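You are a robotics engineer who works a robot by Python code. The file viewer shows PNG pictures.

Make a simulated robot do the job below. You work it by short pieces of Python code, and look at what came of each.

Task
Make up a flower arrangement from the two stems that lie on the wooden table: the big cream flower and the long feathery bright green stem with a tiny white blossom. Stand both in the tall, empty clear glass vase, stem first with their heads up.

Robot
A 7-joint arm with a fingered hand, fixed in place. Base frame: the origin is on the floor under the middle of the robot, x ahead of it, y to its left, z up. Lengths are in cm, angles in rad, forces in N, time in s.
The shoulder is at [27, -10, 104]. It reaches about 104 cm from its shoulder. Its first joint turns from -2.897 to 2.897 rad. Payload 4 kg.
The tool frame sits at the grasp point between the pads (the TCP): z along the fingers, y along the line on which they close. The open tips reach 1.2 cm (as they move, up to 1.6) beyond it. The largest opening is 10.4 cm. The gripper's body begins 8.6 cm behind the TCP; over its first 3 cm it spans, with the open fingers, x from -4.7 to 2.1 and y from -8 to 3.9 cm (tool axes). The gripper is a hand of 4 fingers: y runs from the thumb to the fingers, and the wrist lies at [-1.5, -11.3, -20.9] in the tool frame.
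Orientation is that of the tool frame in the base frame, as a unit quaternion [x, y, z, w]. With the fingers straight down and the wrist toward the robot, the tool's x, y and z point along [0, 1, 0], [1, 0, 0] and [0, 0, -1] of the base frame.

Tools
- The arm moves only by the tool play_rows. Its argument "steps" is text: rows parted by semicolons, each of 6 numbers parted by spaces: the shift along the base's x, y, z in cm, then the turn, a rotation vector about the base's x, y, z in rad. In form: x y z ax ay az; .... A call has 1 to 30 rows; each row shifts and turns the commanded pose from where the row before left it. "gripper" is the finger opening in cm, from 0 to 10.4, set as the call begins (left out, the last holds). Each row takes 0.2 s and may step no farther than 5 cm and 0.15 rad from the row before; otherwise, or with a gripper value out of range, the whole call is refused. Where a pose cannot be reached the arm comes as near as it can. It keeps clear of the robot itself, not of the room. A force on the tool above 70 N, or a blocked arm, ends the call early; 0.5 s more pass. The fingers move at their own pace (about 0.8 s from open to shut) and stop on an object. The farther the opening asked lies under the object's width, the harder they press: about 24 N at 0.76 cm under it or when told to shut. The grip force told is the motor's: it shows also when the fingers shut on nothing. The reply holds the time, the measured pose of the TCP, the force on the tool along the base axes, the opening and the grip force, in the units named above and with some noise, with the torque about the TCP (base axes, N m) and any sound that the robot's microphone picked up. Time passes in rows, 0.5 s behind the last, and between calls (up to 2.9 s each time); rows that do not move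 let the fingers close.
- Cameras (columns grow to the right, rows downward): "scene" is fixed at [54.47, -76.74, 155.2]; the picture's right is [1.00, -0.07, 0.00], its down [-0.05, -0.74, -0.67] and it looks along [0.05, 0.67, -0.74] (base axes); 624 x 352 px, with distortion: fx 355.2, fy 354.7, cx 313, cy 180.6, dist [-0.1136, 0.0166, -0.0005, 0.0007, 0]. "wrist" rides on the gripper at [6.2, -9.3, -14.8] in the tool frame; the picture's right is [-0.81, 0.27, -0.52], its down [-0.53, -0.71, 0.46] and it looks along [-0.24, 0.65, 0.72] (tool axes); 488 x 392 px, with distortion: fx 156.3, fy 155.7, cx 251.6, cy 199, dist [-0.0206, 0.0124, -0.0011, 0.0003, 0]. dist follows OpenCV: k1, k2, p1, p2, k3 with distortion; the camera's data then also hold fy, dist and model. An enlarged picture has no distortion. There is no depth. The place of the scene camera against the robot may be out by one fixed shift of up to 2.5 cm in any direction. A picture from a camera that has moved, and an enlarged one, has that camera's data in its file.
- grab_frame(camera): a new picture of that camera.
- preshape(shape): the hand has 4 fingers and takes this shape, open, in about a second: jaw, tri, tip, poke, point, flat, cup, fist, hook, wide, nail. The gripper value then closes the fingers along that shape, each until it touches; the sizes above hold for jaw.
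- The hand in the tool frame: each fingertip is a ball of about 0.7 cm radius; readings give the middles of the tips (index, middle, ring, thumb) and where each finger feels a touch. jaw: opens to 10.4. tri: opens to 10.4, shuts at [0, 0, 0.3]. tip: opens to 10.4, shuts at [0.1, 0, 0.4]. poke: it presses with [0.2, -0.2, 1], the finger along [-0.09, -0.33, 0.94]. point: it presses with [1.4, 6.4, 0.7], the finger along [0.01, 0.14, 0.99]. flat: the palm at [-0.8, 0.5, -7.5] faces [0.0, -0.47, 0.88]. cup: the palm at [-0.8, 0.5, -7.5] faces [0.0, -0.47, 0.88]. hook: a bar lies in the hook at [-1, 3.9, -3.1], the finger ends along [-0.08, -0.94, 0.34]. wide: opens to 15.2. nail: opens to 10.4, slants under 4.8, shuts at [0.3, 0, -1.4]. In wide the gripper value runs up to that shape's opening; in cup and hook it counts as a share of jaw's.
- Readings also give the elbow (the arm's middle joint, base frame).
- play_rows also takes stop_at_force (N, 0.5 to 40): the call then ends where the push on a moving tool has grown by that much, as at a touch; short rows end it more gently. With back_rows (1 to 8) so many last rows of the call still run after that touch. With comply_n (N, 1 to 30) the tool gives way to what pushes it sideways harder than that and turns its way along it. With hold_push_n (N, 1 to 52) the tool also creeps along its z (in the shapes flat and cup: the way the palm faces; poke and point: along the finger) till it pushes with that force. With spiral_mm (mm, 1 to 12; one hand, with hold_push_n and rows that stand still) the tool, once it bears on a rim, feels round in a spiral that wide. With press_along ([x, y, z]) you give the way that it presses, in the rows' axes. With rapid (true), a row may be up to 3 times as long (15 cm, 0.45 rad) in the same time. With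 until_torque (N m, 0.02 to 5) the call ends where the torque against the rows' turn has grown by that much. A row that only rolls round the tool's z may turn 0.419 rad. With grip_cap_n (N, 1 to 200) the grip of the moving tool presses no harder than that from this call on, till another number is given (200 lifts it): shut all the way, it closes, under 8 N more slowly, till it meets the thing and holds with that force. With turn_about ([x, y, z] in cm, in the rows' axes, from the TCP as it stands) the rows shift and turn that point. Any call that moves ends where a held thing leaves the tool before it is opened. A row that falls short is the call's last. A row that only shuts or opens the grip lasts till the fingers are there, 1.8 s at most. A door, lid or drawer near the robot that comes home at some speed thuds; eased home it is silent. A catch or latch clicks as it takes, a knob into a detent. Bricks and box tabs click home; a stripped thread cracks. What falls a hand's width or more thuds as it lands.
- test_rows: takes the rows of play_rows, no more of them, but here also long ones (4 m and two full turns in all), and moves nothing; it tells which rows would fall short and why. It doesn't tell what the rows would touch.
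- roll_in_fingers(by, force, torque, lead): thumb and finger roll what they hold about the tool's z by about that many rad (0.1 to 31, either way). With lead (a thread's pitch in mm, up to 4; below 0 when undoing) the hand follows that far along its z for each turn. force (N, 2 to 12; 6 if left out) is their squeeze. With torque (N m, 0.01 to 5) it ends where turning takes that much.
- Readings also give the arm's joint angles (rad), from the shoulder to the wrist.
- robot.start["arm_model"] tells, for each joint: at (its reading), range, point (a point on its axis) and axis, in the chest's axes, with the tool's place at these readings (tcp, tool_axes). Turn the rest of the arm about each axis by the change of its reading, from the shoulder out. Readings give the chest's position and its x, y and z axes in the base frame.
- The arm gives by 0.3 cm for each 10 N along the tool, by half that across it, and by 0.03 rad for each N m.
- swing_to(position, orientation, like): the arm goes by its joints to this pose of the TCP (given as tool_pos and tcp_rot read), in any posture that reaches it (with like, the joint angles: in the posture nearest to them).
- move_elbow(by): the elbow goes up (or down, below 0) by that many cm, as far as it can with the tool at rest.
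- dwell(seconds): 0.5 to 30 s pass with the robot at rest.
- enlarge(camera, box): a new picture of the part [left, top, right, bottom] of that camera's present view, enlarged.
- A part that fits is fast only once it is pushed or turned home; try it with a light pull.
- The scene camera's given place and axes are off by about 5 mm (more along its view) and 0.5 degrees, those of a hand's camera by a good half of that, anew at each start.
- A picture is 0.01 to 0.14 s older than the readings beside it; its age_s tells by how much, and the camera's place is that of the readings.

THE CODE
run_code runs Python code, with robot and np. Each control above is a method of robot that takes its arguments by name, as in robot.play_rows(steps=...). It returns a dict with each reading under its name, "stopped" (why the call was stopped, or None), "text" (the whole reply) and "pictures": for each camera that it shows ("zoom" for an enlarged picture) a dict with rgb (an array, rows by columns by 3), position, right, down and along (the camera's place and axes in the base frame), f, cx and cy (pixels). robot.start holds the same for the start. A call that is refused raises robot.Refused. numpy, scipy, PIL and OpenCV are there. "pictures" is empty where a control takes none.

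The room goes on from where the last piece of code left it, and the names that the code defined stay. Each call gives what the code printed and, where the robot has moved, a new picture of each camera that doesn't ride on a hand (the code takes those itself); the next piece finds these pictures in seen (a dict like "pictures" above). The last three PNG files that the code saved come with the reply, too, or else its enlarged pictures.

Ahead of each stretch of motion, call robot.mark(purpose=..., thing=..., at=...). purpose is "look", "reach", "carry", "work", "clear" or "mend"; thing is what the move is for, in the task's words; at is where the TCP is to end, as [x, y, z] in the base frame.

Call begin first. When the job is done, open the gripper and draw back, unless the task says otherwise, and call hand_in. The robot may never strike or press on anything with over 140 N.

Request:
begin()

```text
The code runs in /workdir/runs/start0.
time: 0.0
tool_pos: [33.27, -40.8, 106.4]
tcp_rot: [0.707, 0.707, -0.001, -0.001]
contact_force: [-0.7, 0.2, 0.3]
torque: [-0.02, 0.02, 0.02]
gripper_width: 10.36
grasp_force: 0.0
shape: jaw
fingertips: [[0.54, 5.83, 0.3], [-1.16, 5.9, 0.42], [-2.81, 5.87, 0.02], [0.0, -5.84, 0.24]]
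joint angles: [1.595, -0.098, -0.127, 2.304, 0.695, 1.152, -2.086]
elbow: [26.33, -9.76, 146.52]
chest position: [27.05, -0.14, 103.89]
chest axes: [[1.0, 0.0, -0.0012], [0.0, 1.0, 0.0013], [0.0012, -0.0013, 1.0]]
at 0 s; pictures: scene
```

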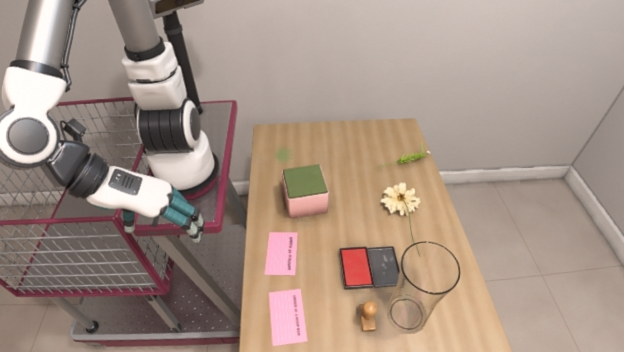

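```python
import numpy as np, json
s=robot.start
for k,v in s.items():
    if k not in('pictures',): print(k, v)
for k,p in s['pictures'].items():
    print(k,{a:b for a,b in p.items() if a!='rgb'})
from PIL import Image
z=robot.enlarge(camera='scene',box=[350,130,470,260])
print(z['text'])
print({a:b for a,b in z['pictures']['zoom'].items() if a!='rgb'}, z['pictures']['zoom']['rgb'].shape)
z2=robot.enlarge(camera='scene',box=[350,220,490,350])
z3=robot.enlarge(camera='scene',box=[230,100,520,352])
```

```text
stopped None
text time: 0.0
tool_pos: [33.27, -40.8, 106.4]
tcp_rot: [0.707, 0.707, -0.001, -0.001]
contact_force: [-0.7, 0.2, 0.3]
torque: [-0.02, 0.02, 0.02]
gripper_width: 10.36
grasp_force: 0.0
shape: jaw
fingertips: [[0.54, 5.83, 0.3], [-1.16, 5.9, 0.42], [-2.81, 5.87, 0.02], [0.0, -5.84, 0.24]]
joint angles: [1.595, -0.098, -0.127, 2.304, 0.695, 1.152, -2.086]
elbow: [26.33, -9.76, 146.52]
chest position: [27.05, -0.14, 103.89]
chest axes: [[1.0, 0.0, -0.0012], [0.0, 1.0, 0.0013], [0.0012, -0.0013, 1.0]]
time 0.0
tool_pos [33.27, -40.8, 106.4]
tcp_rot [0.707, 0.707, -0.001, -0.001]
contact_force [-0.7, 0.2, 0.3]
torque [-0.02, 0.02, 0.02]
gripper_width 10.36
grasp_force 0.0
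shape jaw
fingertips [[0.54, 5.83, 0.3], [-1.16, 5.9, 0.42], [-2.81, 5.87, 0.02], [0.0, -5.84, 0.24]]
joint angles [1.595, -0.098, -0.127, 2.304, 0.695, 1.152, -2.086]
elbow [26.33, -9.76, 146.52]
chest position [27.05, -0.14, 103.89]
chest axes [[1.0, 0.0, -0.0012], [0.0, 1.0, 0.0013], [0.0012, -0.0013, 1.0]]
arm_model {'at': [1.59593, -0.09687, -0.12758, 2.30418, 0.69499, 1.15227, -2.08549], 'range': [[-2.86234, 2.86234], [-1.46608, 2.05949], [-2.56563, 2.56563], [0.03491, 2.56563], [-2.86234, 2.86234], [-2.00713, 2.00713], [-3.00197, 3.00197]], 'point': [[-0.11, -9.89, -14.29], [-0.13, -9.87, 0.11], [-0.11, -8.62, 12.77], [-0.69, -9.65, 42.7], [-2.46, -21.58, 38.77], [-5.37, -41.94, 23.58], [-1.15, -41.95, 18.0]], 'axis': [[0.0012, -0.0013, -1.0], [0.9997, -0.0251, 0.0013], [0.0012, 0.098, 0.9952], [0.9884, -0.1514, 0.0137], [-0.1138, -0.7963, -0.5941], [0.6945, -0.4914, 0.5256], [0.6029, -0.0012, -0.7978]], 'slides': [False, False, False, False, False, False, False], 'tcp': [6.01, -40.47, 2.67], 'tool_axes': [[-0.0001, 1.0, -0.0016], [1.0, 0.0001, 0.0014], [0.0014, -0.0016, -1.0]]}
scene {'position': array([ 54.47, -76.74, 155.2 ]), 'right': array([ 0.9977, -0.0674,  0.    ]), 'down': array([-0.0501, -0.7412, -0.6694]), 'along': array([ 0.0451,  0.6679, -0.7429]), 'f': 355.2, 'cx': 313.0, 'cy': 180.6, 'fy': 354.7, 'dist': array([-0.1136,  0.0166, -0.0005,  0.0007,  0.    ]), 'model': 'radial', 'age_s': 0.09}
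wrist {'position': array([ 24.  , -34.55, 121.23]), 'right': array([ 0.2742, -0.8117,  0.5159]), 'down': array([-0.7143, -0.531 , -0.4558]), 'along': array([ 0.6439, -0.2435, -0.7254]), 'f': 156.3, 'cx': 251.6, 'cy': 199.0, 'fy': 155.7, 'dist': array([-0.0206,  0.0124, -0.0011,  0.0003,  0.    ]), 'model': 'radial', 'age_s': 0.032}
2.62 times; it has an f, cx and cy of its own
{'position': array([ 54.47, -76.74, 155.2 ]), 'right': array([ 0.9977, -0.0674,  0.    ]), 'down': array([-0.0501, -0.7412, -0.6694]), 'along': array([ 0.0451,  0.6679, -0.7429]), 'f': 930.0, 'cx': 52.1, 'cy': 135.8, 'age_s': 0.09} (350, 624, 3)
at 0 s; pictures: 002_zoom.png, 003_zoom.png, 004_zoom.png
```

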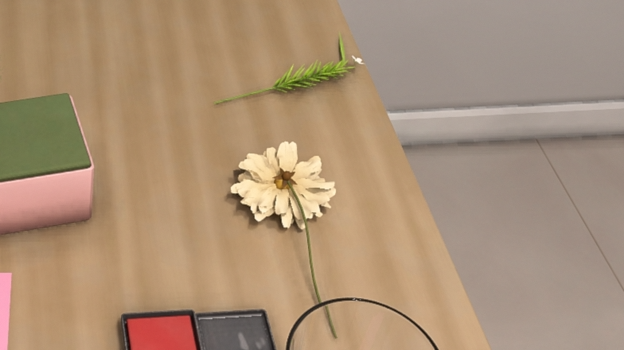

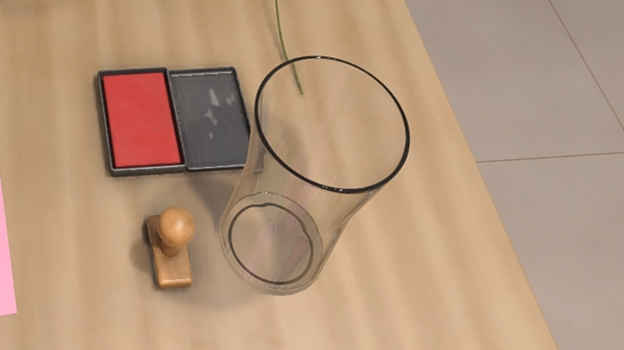

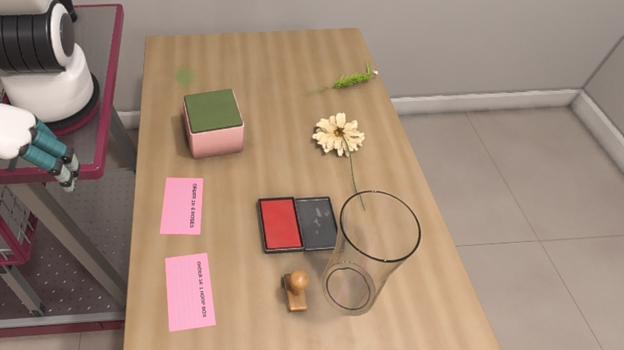

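```python
import cv2, os
def save(img,name,scale=1):
    im=Image.fromarray(img)
    if scale!=1: im=im.resize((int(im.width*scale),int(im.height*scale)),Image.LANCZOS)
    im.save(name)
w0=robot.grab_frame(camera='wrist')['pictures']['wrist']
save(w0['rgb'],'w0.png',2.5)
zg=robot.enlarge(camera='scene',box=[365,138,440,180])['pictures']['zoom']
zf=robot.enlarge(camera='scene',box=[360,175,450,265])['pictures']['zoom']
save(zg['rgb'],'zg.png',2); save(zf['rgb'],'zf.png',2)
for z in (zg,zf): print({a:b for a,b in z.items() if a!='rgb'}, z['rgb'].shape)
print(os.getcwd(), os.listdir('.'))
```

```text
{'position': array([ 54.47, -76.74, 155.2 ]), 'right': array([ 0.9977, -0.0674,  0.    ]), 'down': array([-0.0501, -0.7412, -0.6694]), 'along': array([ 0.0451,  0.6679, -0.7429]), 'f': 2884.8, 'cx': -423.3, 'cy': 353.2, 'age_s': 0.09} (350, 624, 3)
{'position': array([ 54.47, -76.74, 155.2 ]), 'right': array([ 0.9977, -0.0674,  0.    ]), 'down': array([-0.0501, -0.7412, -0.6694]), 'along': array([ 0.0451,  0.6679, -0.7429]), 'f': 1348.9, 'cx': -43.9, 'cy': 21.4, 'age_s': 0.09} (350, 624, 3)
/workdir/runs/start0 ['now.json', '.link', '.new', '.mark', 'zf.png', 'zg.png', '.shown', 'printed.txt', 'w0.png', 'pics']
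at 0 s; pictures: w0.png, zg.png, zf.png
```

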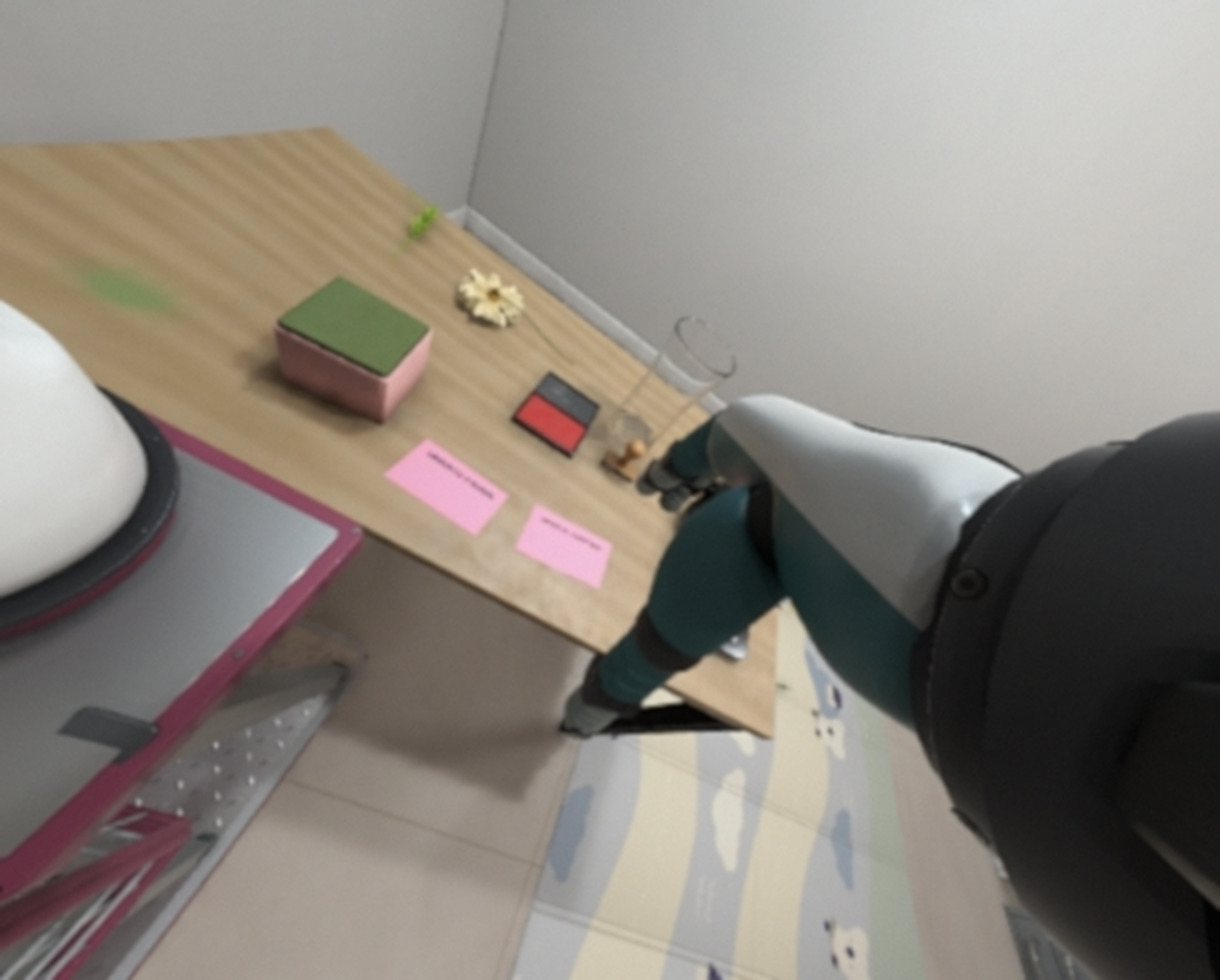

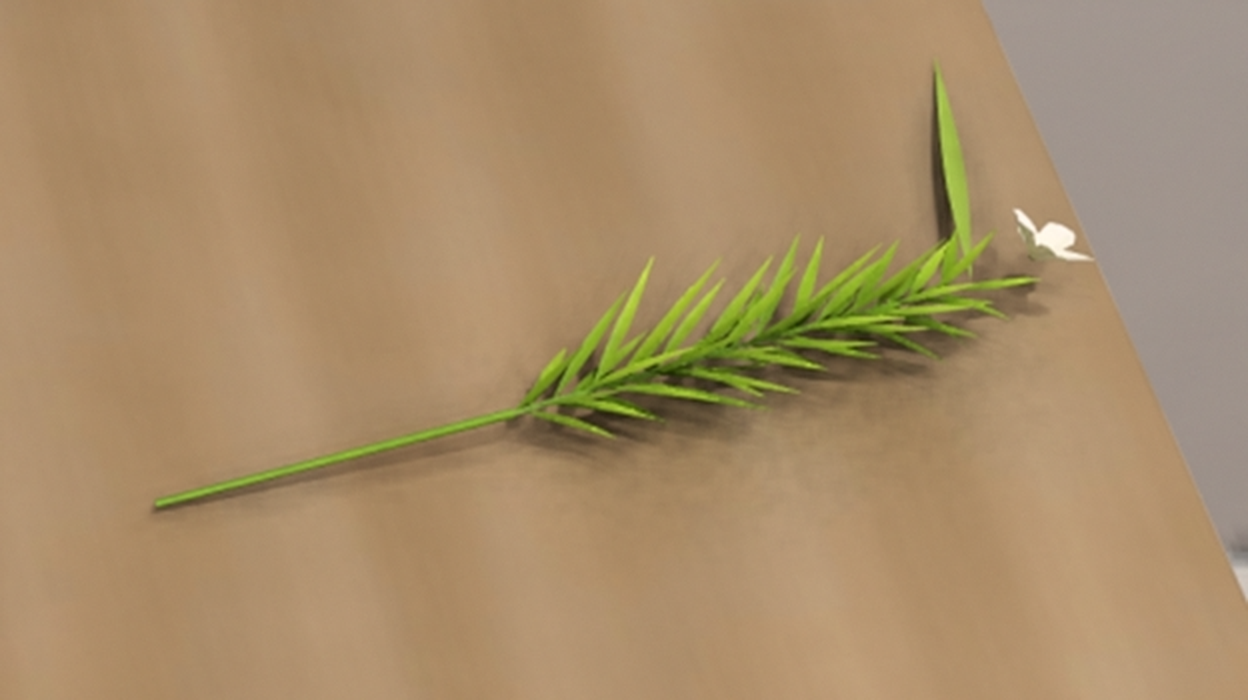

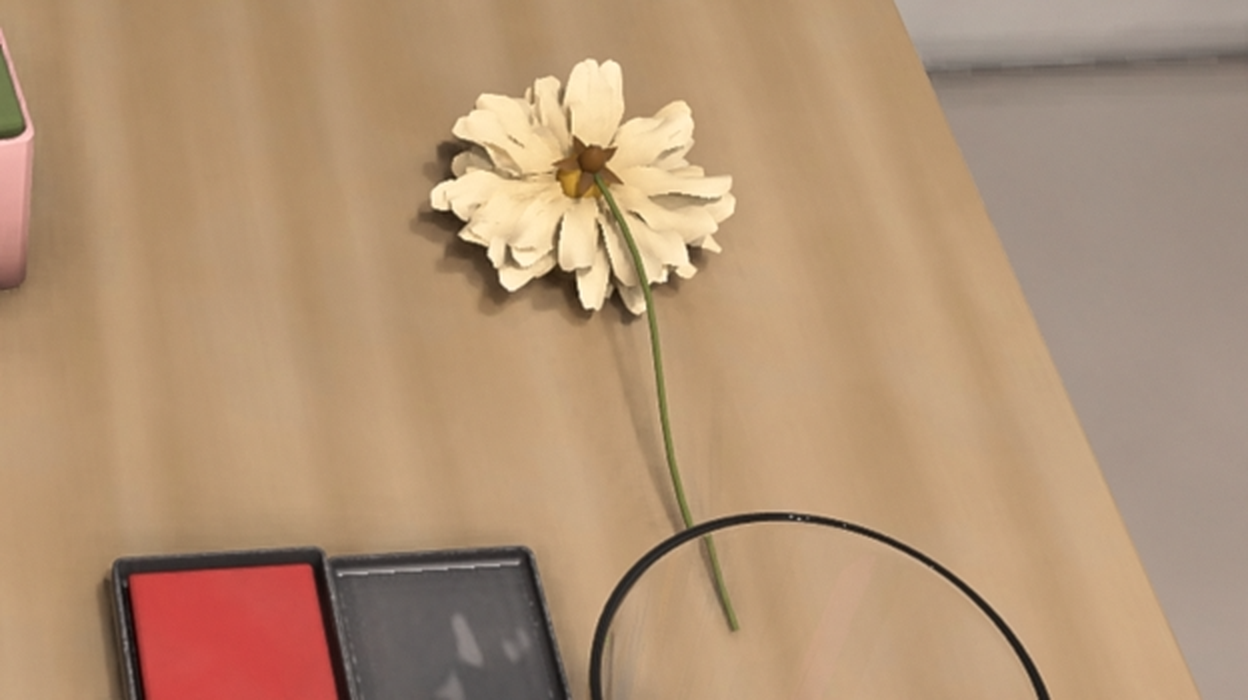

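```python
wa=robot.enlarge(camera='wrist',box=[140,65,240,155])['pictures']['zoom']
wb=robot.enlarge(camera='wrist',box=[195,115,305,205])['pictures']['zoom']
wc=robot.enlarge(camera='wrist',box=[95,40,265,240])['pictures']['zoom']
for n,z in zip('abc',(wa,wb,wc)):
    save(z['rgb'],f'w{n}.png',2); print({a:b for a,b in z.items() if a!='rgb'}, z['rgb'].shape)
```

```text
{'position': array([ 24.  , -34.55, 121.23]), 'right': array([ 0.2742, -0.8117,  0.5159]), 'down': array([-0.7143, -0.531 , -0.4558]), 'along': array([ 0.6439, -0.2435, -0.7254]), 'f': 672.1, 'cx': 510.8, 'cy': 581.6, 'age_s': 0.032} (392, 488, 3)
{'position': array([ 24.  , -34.55, 121.23]), 'right': array([ 0.2742, -0.8117,  0.5159]), 'down': array([-0.7143, -0.531 , -0.4558]), 'along': array([ 0.6439, -0.2435, -0.7254]), 'f': 674.5, 'cx': 251.0, 'cy': 365.4, 'age_s': 0.032} (392, 488, 3)
{'position': array([ 24.  , -34.55, 121.23]), 'right': array([ 0.2742, -0.8117,  0.5159]), 'down': array([-0.7143, -0.531 , -0.4558]), 'along': array([ 0.6439, -0.2435, -0.7254]), 'f': 303.1, 'cx': 384.0, 'cy': 310.7, 'age_s': 0.032} (392, 488, 3)
at 0 s; pictures: wa.png, wb.png, wc.png
```

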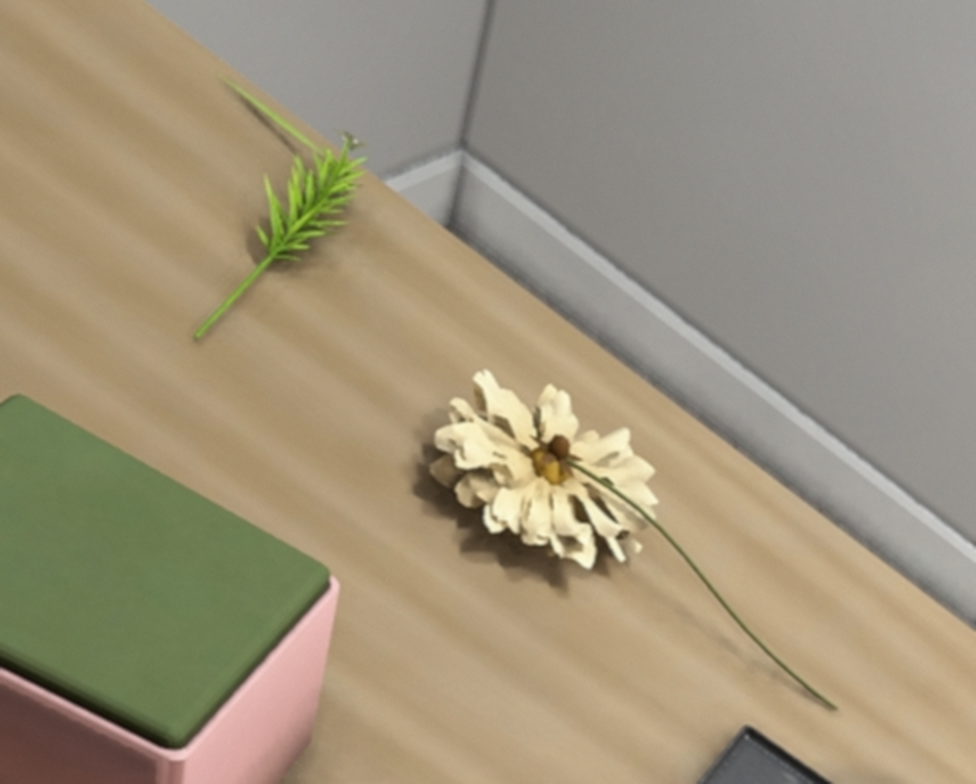

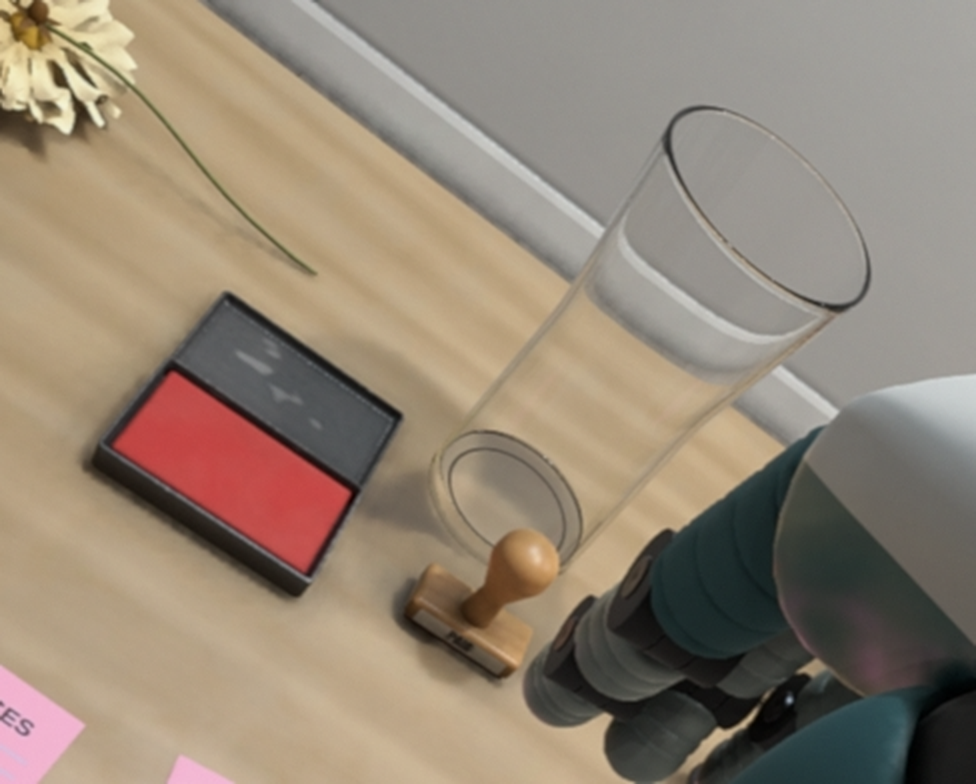

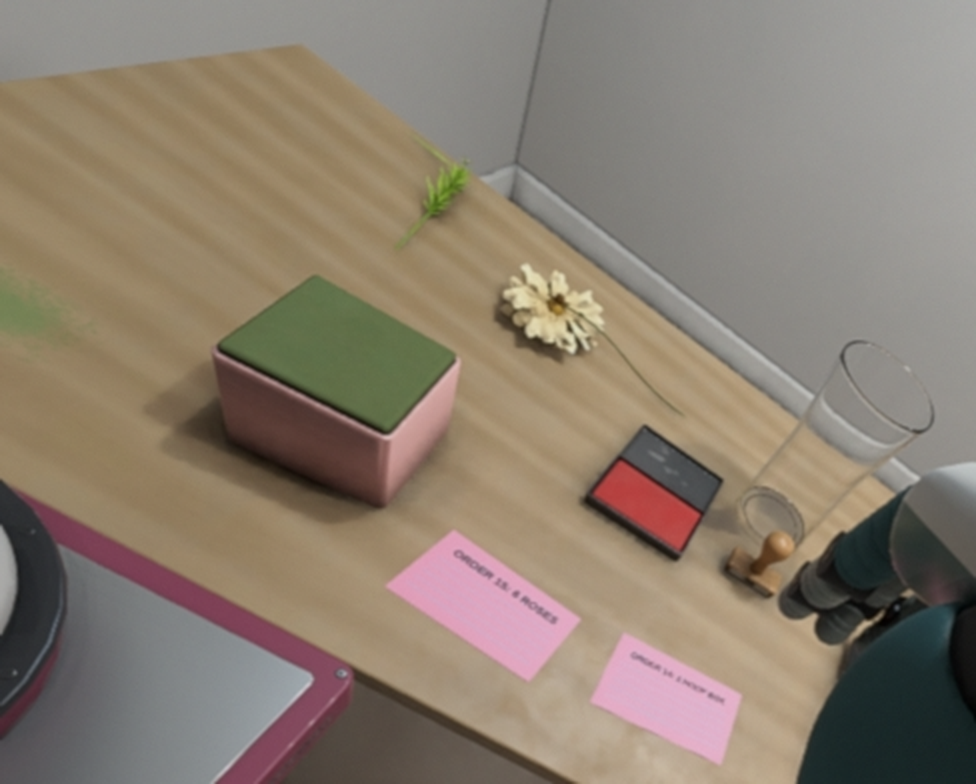

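```python
def ray(cam,u,v,sc=1):
    # u,v in picture scaled by sc
    u=(u+0.5)/sc-0.5; v=(v+0.5)/sc-0.5
    if 'dist' in cam and cam['dist'] is not None:
        K=np.array([[cam['f'],0,cam['cx']],[0,cam.get('fy',cam['f']),cam['cy']],[0,0,1]])
        x,y=cv2.undistortPoints(np.array([[[u,v]]],float),K,np.array(cam['dist'],float))[0,0]
    else:
        x=(u-cam['cx'])/cam['f']; y=(v-cam['cy'])/cam['f']
    d=x*np.array(cam['right'])+y*np.array(cam['down'])+np.array(cam['along'])
    return np.array(cam['position'],float), d/np.linalg.norm(d)
def proj(cam,P,sc=1):
    P=np.atleast_2d(P)-np.array(cam['position'])
    X=np.stack([P@cam['right'],P@cam['down'],P@cam['along']],1)
    if 'dist' in cam and cam['dist'] is not None:
        K=np.array([[cam['f'],0,cam['cx']],[0,cam.get('fy',cam['f']),cam['cy']],[0,0,1]])
        uv=cv2.projectPoints(X,np.zeros(3),np.zeros(3),K,np.array(cam['dist'],float))[0][:,0]
    else:
        uv=np.stack([cam['f']*X[:,0]/X[:,2]+cam['cx'],cam['f']*X[:,1]/X[:,2]+cam['cy']],1)
    return (uv+0.5)*sc-0.5
def tri(*rays):
    A=np.zeros((3,3));b=np.zeros(3)
    for o,d in rays:
        M=np.eye(3)-np.outer(d,d);A+=M;b+=M@o
    P=np.linalg.solve(A,b)
    return P,[ (np.eye(3)-np.outer(d,d))@(P-o) for o,d in rays]
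def onz(r,z):
    o,d=r; return o+d*(z-o[2])/d[2]
Z1=z['pictures']['zoom'] if isinstance(z,dict) and 'pictures' in z else None
Z2=z2['pictures']['zoom']; Z3=z3['pictures']['zoom']
pairs={
'g_end':(ray(zg,156,504,2),ray(wa,197,336,2)),
'g_leafstart':(ray(zg,527,409,2),ray(wa,272,257,2)),
'g_leaftip':(ray(zg,936,60,2),ray(wa,222,77,2)),
'g_blossom':(ray(zg,1042,248,2),ray(wa,349,141,2)),
'f_end':(ray(zf,735,630,2),ray(wa,835,707,2)),
'f_end2':(ray(zf,735,630,2),ray(wb,316,273,2)),
'f_knob':(ray(zf,592,158,2),ray(wa,559,446,2)),
'stampknob':(ray(Z2,176,227),ray(wb,525,563,2)),
'red1':(ray(zf,130,574,2),ray(wb,111,445,2)),
'red2':(ray(zf,312,564,2),ray(wb,174,371,2)),
'card1a':(ray(Z3,165,178),ray(wc,387,585,2)),
'card1b':(ray(Z3,204,179),ray(wc,453,531,2)),
'card1c':(ray(Z3,201,234),ray(wc,581,620,2)),
'card1d':(ray(Z3,160,234),ray(wc,529,680,2)),
'card2a':(ray(Z3,165,257),ray(wc,591,701,2)),
'card2b':(ray(Z3,209,253),ray(wc,623,633,2)),
'card2c':(ray(Z3,216,325),ray(wc,742,695,2)),
'card2d':(ray(Z3,169,331),ray(wc,721,763,2)),
'tablecorner':(ray(Z3,358,28),ray(wc,303,45,2)),
}
np.set_printoptions(precision=2,suppress=True)
for k,v in pairs.items():
    P,r=tri(*v); print(k,P,r[0]-r[1])
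```

```text
g_end [79.27  0.24 74.82] [0.16 0.76 0.76]
g_leafstart [86.85  1.83 75.24] [0.11 0.66 0.69]
g_leaftip [97.99 12.   74.52] [0.04 0.47 0.54]
g_blossom [97.87  4.99 75.99] [0.09 0.74 0.8 ]
f_end [ 85.89 -31.43  73.77] [0.54 1.07 0.79]
f_end2 [ 85.86 -31.48  73.85] [0.53 1.06 0.78]
f_knob [ 84.08 -14.26  78.21] [0.23 0.76 0.7 ]
stampknob [ 69.26 -46.89  80.11] [0.77 1.06 0.56]
red1 [ 65.34 -28.98  75.6 ] [0.61 1.05 0.7 ]
red2 [ 71.52 -29.04  75.53] [0.51 0.93 0.66]
card1a [ 46.49 -21.89  75.32] [0.85 1.35 0.82]
card1b [ 54.39 -22.05  74.14] [0.64 1.1  0.73]
card1c [ 53.39 -34.55  74.13] [0.76 0.99 0.49]
card1d [ 45.8  -33.96  74.38] [1.11 1.34 0.57]
card2a [ 46.81 -38.85  74.6 ] [1.03 1.15 0.43]
card2b [ 54.75 -38.27  73.71] [0.81 1.   0.46]
card2c [ 55.47 -51.07  73.96] [1.08 1.13 0.35]
card2d [ 47.83 -51.5   74.24] [1.37 1.29 0.27]
tablecorner [99.16 24.9  74.42] [-0.02  0.62  0.76]
at 0 s; pictures: none, as the robot has not moved
```

```python
from scipy.spatial.transform import Rotation as R
from PIL import ImageDraw
zh=robot.enlarge(camera='scene',box=[110,175,220,255])['pictures']['zoom']
Rt=R.from_quat(s['tcp_rot']).as_matrix()
tips=np.array(s['fingertips'])@Rt.T+np.array(s['tool_pos'])
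print(tips)
def overlay(cam,pts,name,sc=2,lines=None,rad=3):
    im=Image.fromarray(cam['rgb']); im=im.resize((im.width*sc,im.height*sc),Image.LANCZOS)
    d=ImageDraw.Draw(im)
    if pts is not None and len(pts):
        for u,v in proj(cam,np.array(pts),sc): d.ellipse([u-rad,v-rad,u+rad,v+rad],outline=(255,0,0))
    for L in (lines or []):
        uv=proj(cam,np.array(L),sc); d.line([tuple(p) for p in uv],fill=(0,0,255))
    im.save(name)
overlay(zh,tips,'zh.png'); print(proj(zh,tips,2))
wt=robot.enlarge(camera='wrist',box=[210,160,330,310])['pictures']['zoom']
overlay(wt,tips,'wt.png'); print(proj(wt,tips,2))
```

```text
[[ 39.1  -40.26 106.08]
 [ 39.17 -41.96 105.96]
 [ 39.14 -43.61 106.36]
 [ 27.43 -40.8  106.18]]
[[1026.56  374.41]
 [1020.32  447.29]
 [1003.1   506.17]
 [ 430.49  425.93]]
[[427.75 171.72]
 [474.49 204.77]
 [528.66 230.09]
 [296.27 628.02]]
at 0 s; pictures: zh.png, wt.png
```

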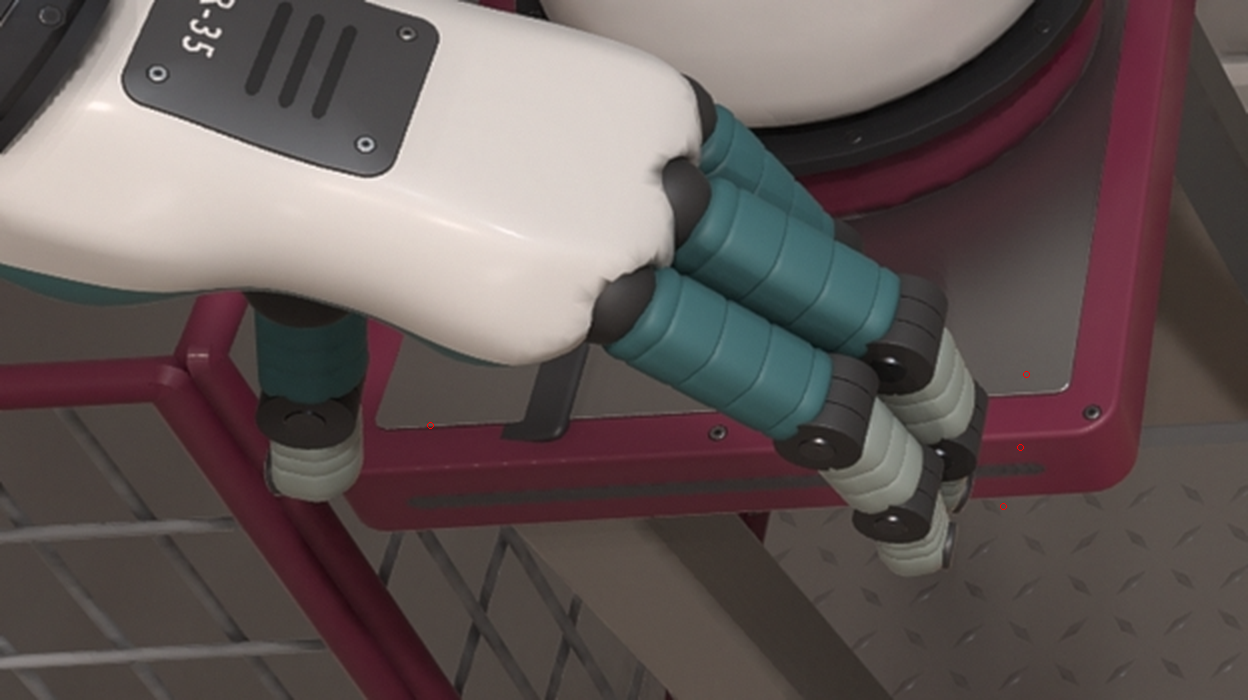

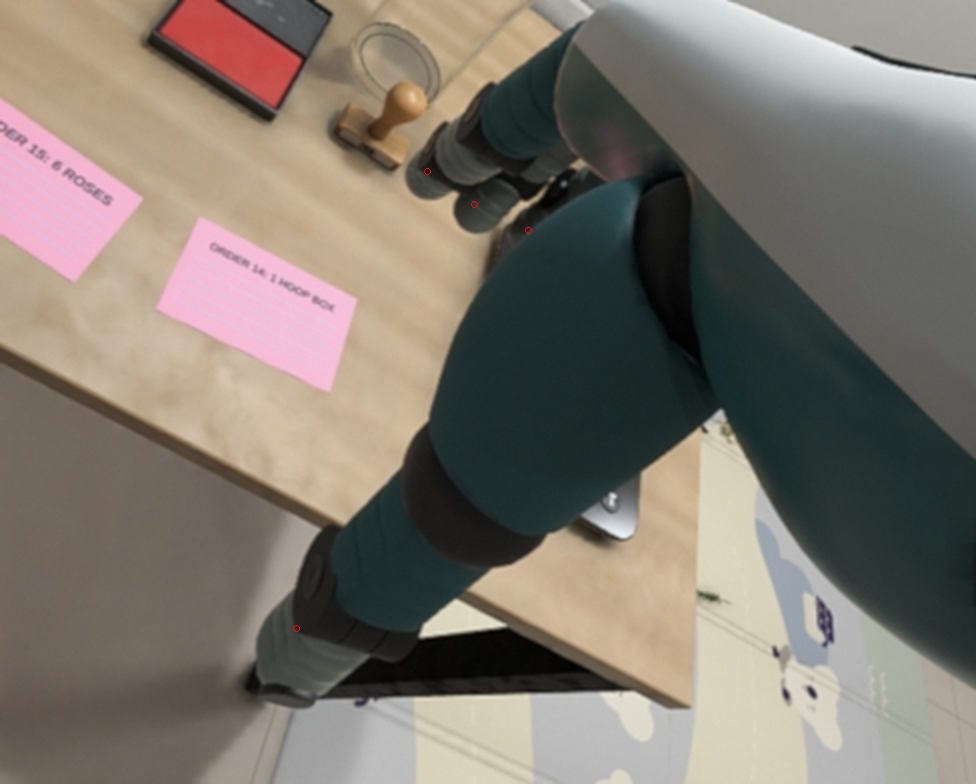

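```python
from scipy.optimize import least_squares
def corr(cam,dp,dr):
    c=dict(cam); Rr=R.from_rotvec(dr).as_matrix()
    c['position']=np.array(cam['position'])+dp
    for k in('right','down','along'): c[k]=Rr@np.array(cam[k])
    return c
def adj(r,dp,dr):
    return r[0]+dp, R.from_rotvec(dr).apply(r[1])
flat=['card1a','card1b','card1c','card1d','card2a','card2b','card2c','card2d','tablecorner']
hand=[(ray(zh,912,545,2),tips[2]),(ray(zh,315,465,2),tips[3])]
def res(x,show=False):
    dp,dr,wp,wr,zt=x[:3],x[3:6],x[6:9],x[9:12],x[12]
    o=[]
    for k,(a,b) in pairs.items():
        P,r=tri(adj(a,dp,dr),adj(b,wp,wr)); o+=list((r[0]-r[1])/0.15)
        if k in flat: o.append((P[2]-zt)/0.25)
        if show: print(k,P,r[0]-r[1])
    for a,P in hand:
        oo,d=adj(a,dp,dr); e=(np.eye(3)-np.outer(d,d))@(P-oo); o+=list(e/0.25)
    o+=list(dp/1.5)+list(dr/0.006)+list(wp/0.25)+list(wr/0.004)
    return np.array(o)
x0=np.zeros(13);x0[12]=74.5
f=least_squares(res,x0);X=f.x;print(X[:3],X[3:6]*57.3,X[6:9],X[9:12]*57.3,X[12]);res(X,True)
def S(cam): return corr(cam,X[:3],X[3:6])
def W0(cam): return corr(cam,X[6:9],X[9:12])
rimS=[(256,108),(262,82),(283,63),(318,56),(355,65),(390,91),(408,135),(400,167),(375,186),(345,190),(305,180),(270,148)]
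rimW=[(666,145),(673,119),(700,107),(745,117),(800,155),(845,210),(868,265),(860,297),(833,309),(790,292),(735,249),(690,197)]
def circ(c,r,n=200):
    t=np.linspace(0,2*np.pi,n);return np.array(c)+r*np.stack([np.cos(t),np.sin(t),0*t],1)
def rr(p):
    o=[]
    for cam,pts,sc in((S(Z2),rimS,1),(W0(wb),rimW,2)):
        for u,v in pts:
            P=onz(ray(cam,u,v,sc),p[2]);o.append(np.linalg.norm(P[:2]-p[:2])-p[3])
    return np.array(o)
g=least_squares(rr,[78,-48,98,5]);print('rim',g.x,g.fun)
rim=g.x
overlay(S(Z2),None,'o1.png',lines=[circ(rim[:3],rim[3]),circ([rim[0],rim[1],X[12]],4.2)])
overlay(W0(wb),None,'o2.png',lines=[circ(rim[:3],rim[3]),circ([rim[0],rim[1],X[12]],4.2)])
```

```text
[ 1.28  0.91 -0.77] [ 0.37 -0.17  0.01] [ 0.17  0.03 -0.06] [-0.06 -0.13 -0.02] 74.05565831836375
g_end [80.67  1.22 74.35] [0.01 0.03 0.04]
g_leafstart [88.22  2.73 74.9 ] [-0.01 -0.03 -0.03]
g_leaftip [99.37 12.94 74.27] [-0.01 -0.15 -0.17]
g_blossom [99.17  5.79 75.82] [0.01 0.09 0.1 ]
f_end [ 86.83 -30.96  73.9 ] [0.05 0.1  0.07]
f_end2 [ 86.79 -31.02  73.98] [0.04 0.08 0.06]
f_knob [ 85.27 -13.63  78.06] [-0.01 -0.02 -0.02]
stampknob [ 70.16 -46.43  80.25] [-0.04 -0.05 -0.03]
red1 [ 66.47 -28.41  75.38] [0.   0.01 0.01]
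red2 [ 72.61 -28.51  75.41] [-0.04 -0.07 -0.05]
card1a [ 47.65 -21.05  74.58] [0.15 0.23 0.14]
card1b [ 55.59 -21.29  73.57] [0.02 0.03 0.02]
card1c [ 54.46 -34.    73.89] [-0.14 -0.18 -0.09]
card1d [ 46.86 -33.37  74.04] [0.11 0.13 0.06]
card2a [ 47.84 -38.3   74.42] [-0.06 -0.07 -0.02]
card2b [ 55.79 -37.74  73.57] [-0.15 -0.18 -0.09]
card2c [ 56.39 -50.53  74.08] [-0.08 -0.09 -0.03]
card2d [ 48.77 -50.94  74.33] [0.08 0.07 0.02]
tablecorner [100.71  26.13  74.03] [-0.    0.06  0.07]
rim [ 79.68 -45.69  96.17   5.41] [-0.06  0.05  0.06  0.07  0.1   0.12 -0.   -0.02 -0.08 -0.15 -0.07 -0.15
  0.11 -0.11 -0.23 -0.06  0.08 -0.02  0.04  0.07  0.28  0.1  -0.11 -0.01]
at 0 s; pictures: o1.png, o2.png
```

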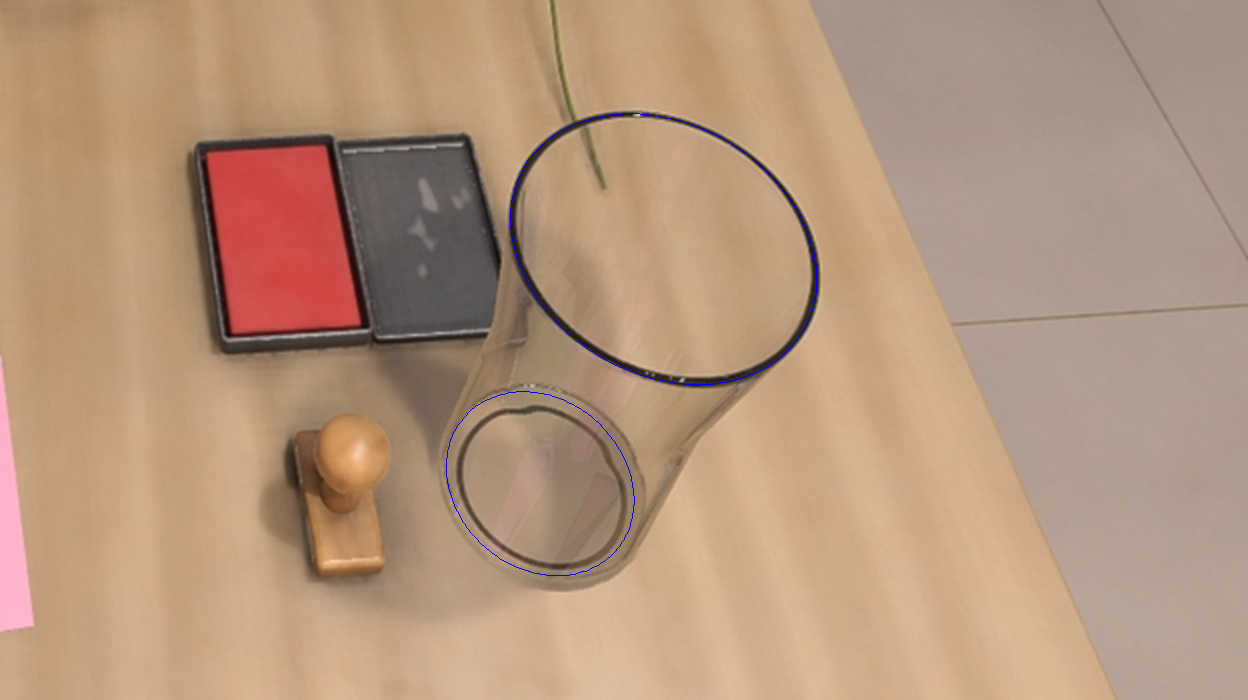

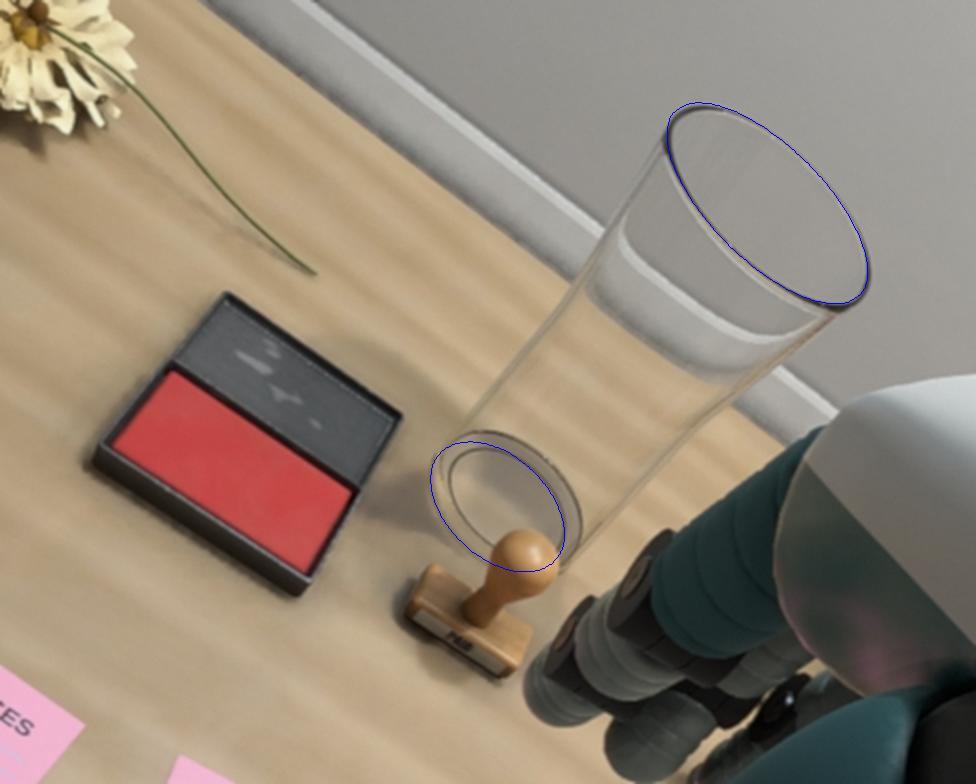

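```python
ZT=X[12]
def curve3d(camA,ptsA,scA,camB,ptsB,scB):
    ptsB=np.array(ptsB,float)
    t=np.linspace(0,len(ptsB)-1,400)
    B=np.stack([np.interp(t,np.arange(len(ptsB)),ptsB[:,i]) for i in(0,1)],1)
    rb=[ray(camB,u,v,scB) for u,v in B]
    out=[]
    for u,v in ptsA:
        ra=ray(camA,u,v,scA)
        c=[tri(ra,r) for r in rb]
        i=np.argmin([np.linalg.norm(r[0]) for P,r in c]); out.append(c[i][0])
    return np.array(out)
fs=curve3d(S(zf),[(598,178),(615,210),(633,250),(648,300),(657,360),(665,430),(678,490),(705,550),(735,630)],2,W0(wa),[(562,456),(590,475),(620,495),(652,520),(685,557),(715,595),(750,633),(790,672),(835,707)],2)
print(fs)
for u,v in [(431,197),(735,205),(600,60),(590,310),(510,290),(640,313),(685,102),(480,97),(720,248),(455,130)]:
    print((u,v),onz(ray(S(zf),u,v,2),76.0))
print('green')
for u,v in [(156,504),(527,409),(700,350),(800,328),(900,300),(970,280),(1040,281),(653,258),(798,237),(822,237),(612,436),(765,408),(878,356),(975,337),(1005,317),(992,234),(1042,248),(1092,259)]:
    print((u,v),onz(ray(S(zg),u,v,2),75.2))
# room
print('wall corner',tri(ray(S(Z3),575,93),ray(W0(wc),516,168,2)))
# kinematics
am=s['arm_model']; CP=np.array(s['chest position']); CA=np.array(s['chest axes']).T
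q0=np.array(am['at']); PT=np.array(am['point']); AX=np.array(am['axis']); RG=np.array(am['range'])
def fk(q):
    Rr=np.eye(3);t=np.zeros(3);pts=[]
    for i in range(7):
        pts.append(CP+CA@(Rr@PT[i]+t))
        Ri=R.from_rotvec(AX[i]/np.linalg.norm(AX[i])*(q[i]-q0[i])).as_matrix()
        t=t+Rr@(PT[i]-Ri@PT[i]); Rr=Rr@Ri
    return CP+CA@(Rr@np.array(am['tcp'])+t), CA@Rr@np.array(am['tool_axes']).T, np.array(pts)
print(fk(q0))
def ik(p,Rm,qs):
    def f(q):
        a,b,_=fk(q); return np.r_[a-p,30*R.from_matrix(b@Rm.T).as_rotvec(),0.3*(q-qs)]
    r=least_squares(f,np.clip(qs,RG[:,0]+1e-3,RG[:,1]-1e-3),bounds=(RG[:,0],RG[:,1]));return r.x,np.linalg.norm(r.fun[:6])
def ori(az,pitch):
    # pitch 0: fingers down, tool x along azimuth az; pitch 90: tool x up, fingers along az; <0 : fingers lean back
    a=np.radians(az);p=np.radians(pitch);h=np.array([np.cos(a),np.sin(a),0]);u=np.array([0,0,1.])
    x=np.cos(p)*h+np.sin(p)*u; zz=np.sin(p)*h-np.cos(p)*u
    return np.stack([x,np.cross(zz,x),zz],1)
q=q0
for name,p,o in [('pre',[85,-2,92],ori(25,-10)),('g',[94.5,4.7,75.3],ori(14,-20)),('mid',[88,-20,105],ori(20,30)),('v',[80,-46,112],ori(30,70)),('v',[80,-46,96],ori(30,55)),('f',[85.3,-14,78],ori(95,-10)),('v',[79,-47,112],ori(40,85)),('v',[79,-47,99],ori(40,75))]:
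    q,e=ik(np.array(p,float),o,q);print(name,q,round(e,2),fk(q)[2][[3,5]].ravel())
```

```text
[[ 85.46 -14.18  77.57]
 [ 85.77 -15.61  77.43]
 [ 86.02 -17.38  77.31]
 [ 86.12 -19.41  76.98]
 [ 86.03 -21.58  76.36]
 [ 85.8  -24.11  75.71]
 [ 85.82 -26.22  75.18]
 [ 86.42 -28.18  74.37]
 [ 86.83 -30.96  73.9 ]]
(431, 197) [ 79.6  -13.42  76.  ]
(735, 205) [ 90.87 -14.54  76.  ]
(600, 60) [87.57 -7.02 76.  ]
(590, 310) [ 84.31 -19.    76.  ]
(510, 290) [ 81.62 -17.92  76.  ]
(640, 313) [ 86.08 -19.25  76.  ]
(685, 102) [90.33 -9.39 76.  ]
(480, 97) [82.48 -8.62 76.  ]
(720, 248) [ 89.76 -16.51  76.  ]
(455, 130) [ 81.17 -10.22  76.  ]
green
(156, 504) [80.39  0.36 75.2 ]
(527, 409) [88.11  2.47 75.2 ]
(700, 350) [91.89  3.88 75.2 ]
(800, 328) [94.02  4.37 75.2 ]
(900, 300) [96.22  5.03 75.2 ]
(970, 280) [97.77  5.51 75.2 ]
(1040, 281) [99.16  5.39 75.2 ]
(653, 258) [91.61  6.55 75.2 ]
(798, 237) [94.67  6.97 75.2 ]
(822, 237) [95.15  6.94 75.2 ]
(612, 436) [89.59  1.62 75.2 ]
(765, 408) [92.76  2.19 75.2 ]
(878, 356) [95.35  3.48 75.2 ]
(975, 337) [97.42  3.89 75.2 ]
(1005, 317) [98.17  4.41 75.2 ]
(992, 234) [98.59  6.8  75.2 ]
(1042, 248) [99.48  6.33 75.2 ]
(1092, 259) [100.39   5.95  75.2 ]
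wall corner (array([216.29,  53.65,  13.15]), [array([0.05, 0.37, 0.39]), array([-0.05, -0.37, -0.39])])
(array([ 33.06, -40.61, 106.5 ]), array([[-0.,  1.,  0.],
       [ 1.,  0., -0.],
       [-0.,  0., -1.]]), array([[ 26.92, -10.01,  89.59],
       [ 26.92, -10.01, 103.99],
       [ 26.96,  -8.78, 116.65],
       [ 26.41,  -9.85, 146.58],
       [ 24.64, -21.77, 142.63],
       [ 21.71, -42.11, 127.42],
       [ 25.92, -42.11, 121.84]]))
pre [-0.07  0.66  0.37  1.69  2.17 -1.2  -1.13] 0.02 [ 55.82  -6.44 135.08  82.14   9.18 112.87]
g [-0.24  1.29  0.33  0.87  2.24 -1.55 -1.24] 0.01 [ 67.27   1.07 111.94  97.31  17.1   95.48]
mid [ 0.15  0.27  0.09  2.01  1.86 -0.44 -0.73] 0.02 [ 41.94 -11.91 143.8   73.08 -13.36 122.38]
v [ 0.77  0.35 -0.13  2.04  2.06  0.84 -1.08] 0.01 [ 39.73 -23.24 142.39  56.85 -46.26 117.75]
v [ 0.67  0.57 -0.21  2.08  2.23  0.8  -1.45] 0.0 [ 46.91 -26.81 137.64  58.73 -45.17 106.77]
f [-0.49  0.87 -0.69  2.09  2.43  0.49 -2.35] 0.01 [ 58.41   3.98 129.03  73.81 -12.85  98.87]
v [ 0.46  0.6  -0.65  1.96  2.11  1.45 -0.86] 0.01 [ 49.5  -24.03 137.28  55.64 -51.78 112.32]
v [ 0.47  0.79 -0.65  1.98  2.16  1.47 -1.09] 0.0 [ 54.83 -26.73 131.48  55.92 -51.55 102.96]
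at 0 s; pictures: none, as the robot has not moved
```

```python
from scipy.interpolate import CubicSpline
from scipy.spatial.transform import RotationSpline, Slerp
last=s
def pose(r=None):
    r=r or last
    return np.array(r['tool_pos'],float),R.from_quat(r['tcp_rot']).as_matrix()
def plan(wps,vmax=4.2,wmax=0.125,start=None,nmin=3,ramp=0.25):
    p0,R0=start or pose()
    P=np.array([p0]+[w[0] for w in wps],float); Rs=R.from_matrix([R0]+[w[1] for w in wps])
    d=[max(np.linalg.norm(P[i+1]-P[i])/vmax,(Rs[i+1]*Rs[i].inv()).magnitude()/wmax,1e-3) for i in range(len(P)-1)]
    t=np.r_[0,np.cumsum(d)]
    cs=CubicSpline(t,P,bc_type='natural'); rs=RotationSpline(t,Rs) if len(P)>2 else Slerp(t,Rs)
    n=max(nmin,int(np.ceil(t[-1])))
    while True:
        u=(np.arange(n)+0.5)/n; v=np.minimum(1,np.minimum(u,1-u)/ramp+0.15); tt=np.clip(np.r_[0,np.cumsum(v)]/v.sum()*t[-1],0,t[-1])
        pp=cs(tt); rr_=rs(tt)
        dp=np.diff(pp,axis=0); dr=(rr_[1:]*rr_[:-1].inv()).as_rotvec()
        if np.linalg.norm(dp,axis=1).max()<=min(4.9,vmax*1.15) and np.linalg.norm(dr,axis=1).max()<=min(0.147,wmax*1.15): break
        n+=1
    rows=np.c_[dp,dr]
    return rows,pp,rr_.as_matrix()
def txt(rows): return '; '.join(' '.join(f'{x:.4f}' for x in r) for r in rows)
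def play(rows,**k):
    global last
    last=robot.play_rows(steps=txt(rows),**k); print(last['text']); return last
G=np.array([95.3,4.8,75.1]); RGr=ori(16,-20)
rows,pp,rm=plan([([68,-15,100],ori(48,-10)),(G+[0,0,7.5],RGr)])
print(len(rows)); print(pp[::3])
print(robot.test_rows(steps=txt(rows))['text'])
robot.mark(purpose='reach',thing='the feathery bright green stem',at=list(G))
last=robot.preshape(shape='tri'); print(last['text'])
zh2=robot.enlarge(camera='scene',box=[100,165,230,265])['pictures']['zoom']
save(zh2['rgb'],'zh2.png',2)
w1=robot.grab_frame(camera='wrist')['pictures']['wrist']; save(w1['rgb'],'w1.png',2)
```

```text
21
[[ 33.27 -40.8  106.4 ]
 [ 38.31 -37.04 106.  ]
 [ 49.09 -28.99 104.85]
 [ 60.33 -20.65 102.6 ]
 [ 71.15 -12.69  98.58]
 [ 81.5   -5.16  92.6 ]
 [ 90.95   1.67  85.88]
 [ 95.3    4.8   82.6 ]]
would fall short: row 5, 6, 7, 8, 9, 10, 11, 12, 13, 14, 15, 16, 17, 18, 19, 20, 21 (row 5: joint 4 at its end (1 is at the shoulder); short by 1.1 cm and 0.017 rad; another posture of the arm reaches the last pose)
fingertips at the last pose, as now bent (base frame): [[97.2, -0.5, 82.2], [95.7, -1.0, 82.7], [94.3, -1.4, 83.7], [93.5, 10.6, 82.5]]
time: 0.9
tool_pos: [33.28, -40.8, 106.36]
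tcp_rot: [0.707, 0.707, -0.001, -0.001]
contact_force: [-0.1, 0.4, 0.2]
torque: [0.0, 0.0, 0.03]
gripper_width: 10.2
grasp_force: 0.1
shape: tri
fingertips: [[0.95, 5.73, 0.27], [-0.94, 5.84, 0.4], [-2.46, -0.73, -4.93], [0.0, -5.84, 0.24]]
joint angles: [1.595, -0.096, -0.127, 2.304, 0.695, 1.152, -2.084]
elbow: [26.57, -9.76, 146.85]
chest position: [27.05, -0.14, 103.89]
chest axes: [[1.0, 0.0, -0.0012], [0.0, 1.0, 0.0013], [0.0012, -0.0013, 1.0]]
at 1 s; pictures: scene, zh2.png, w1.png
```

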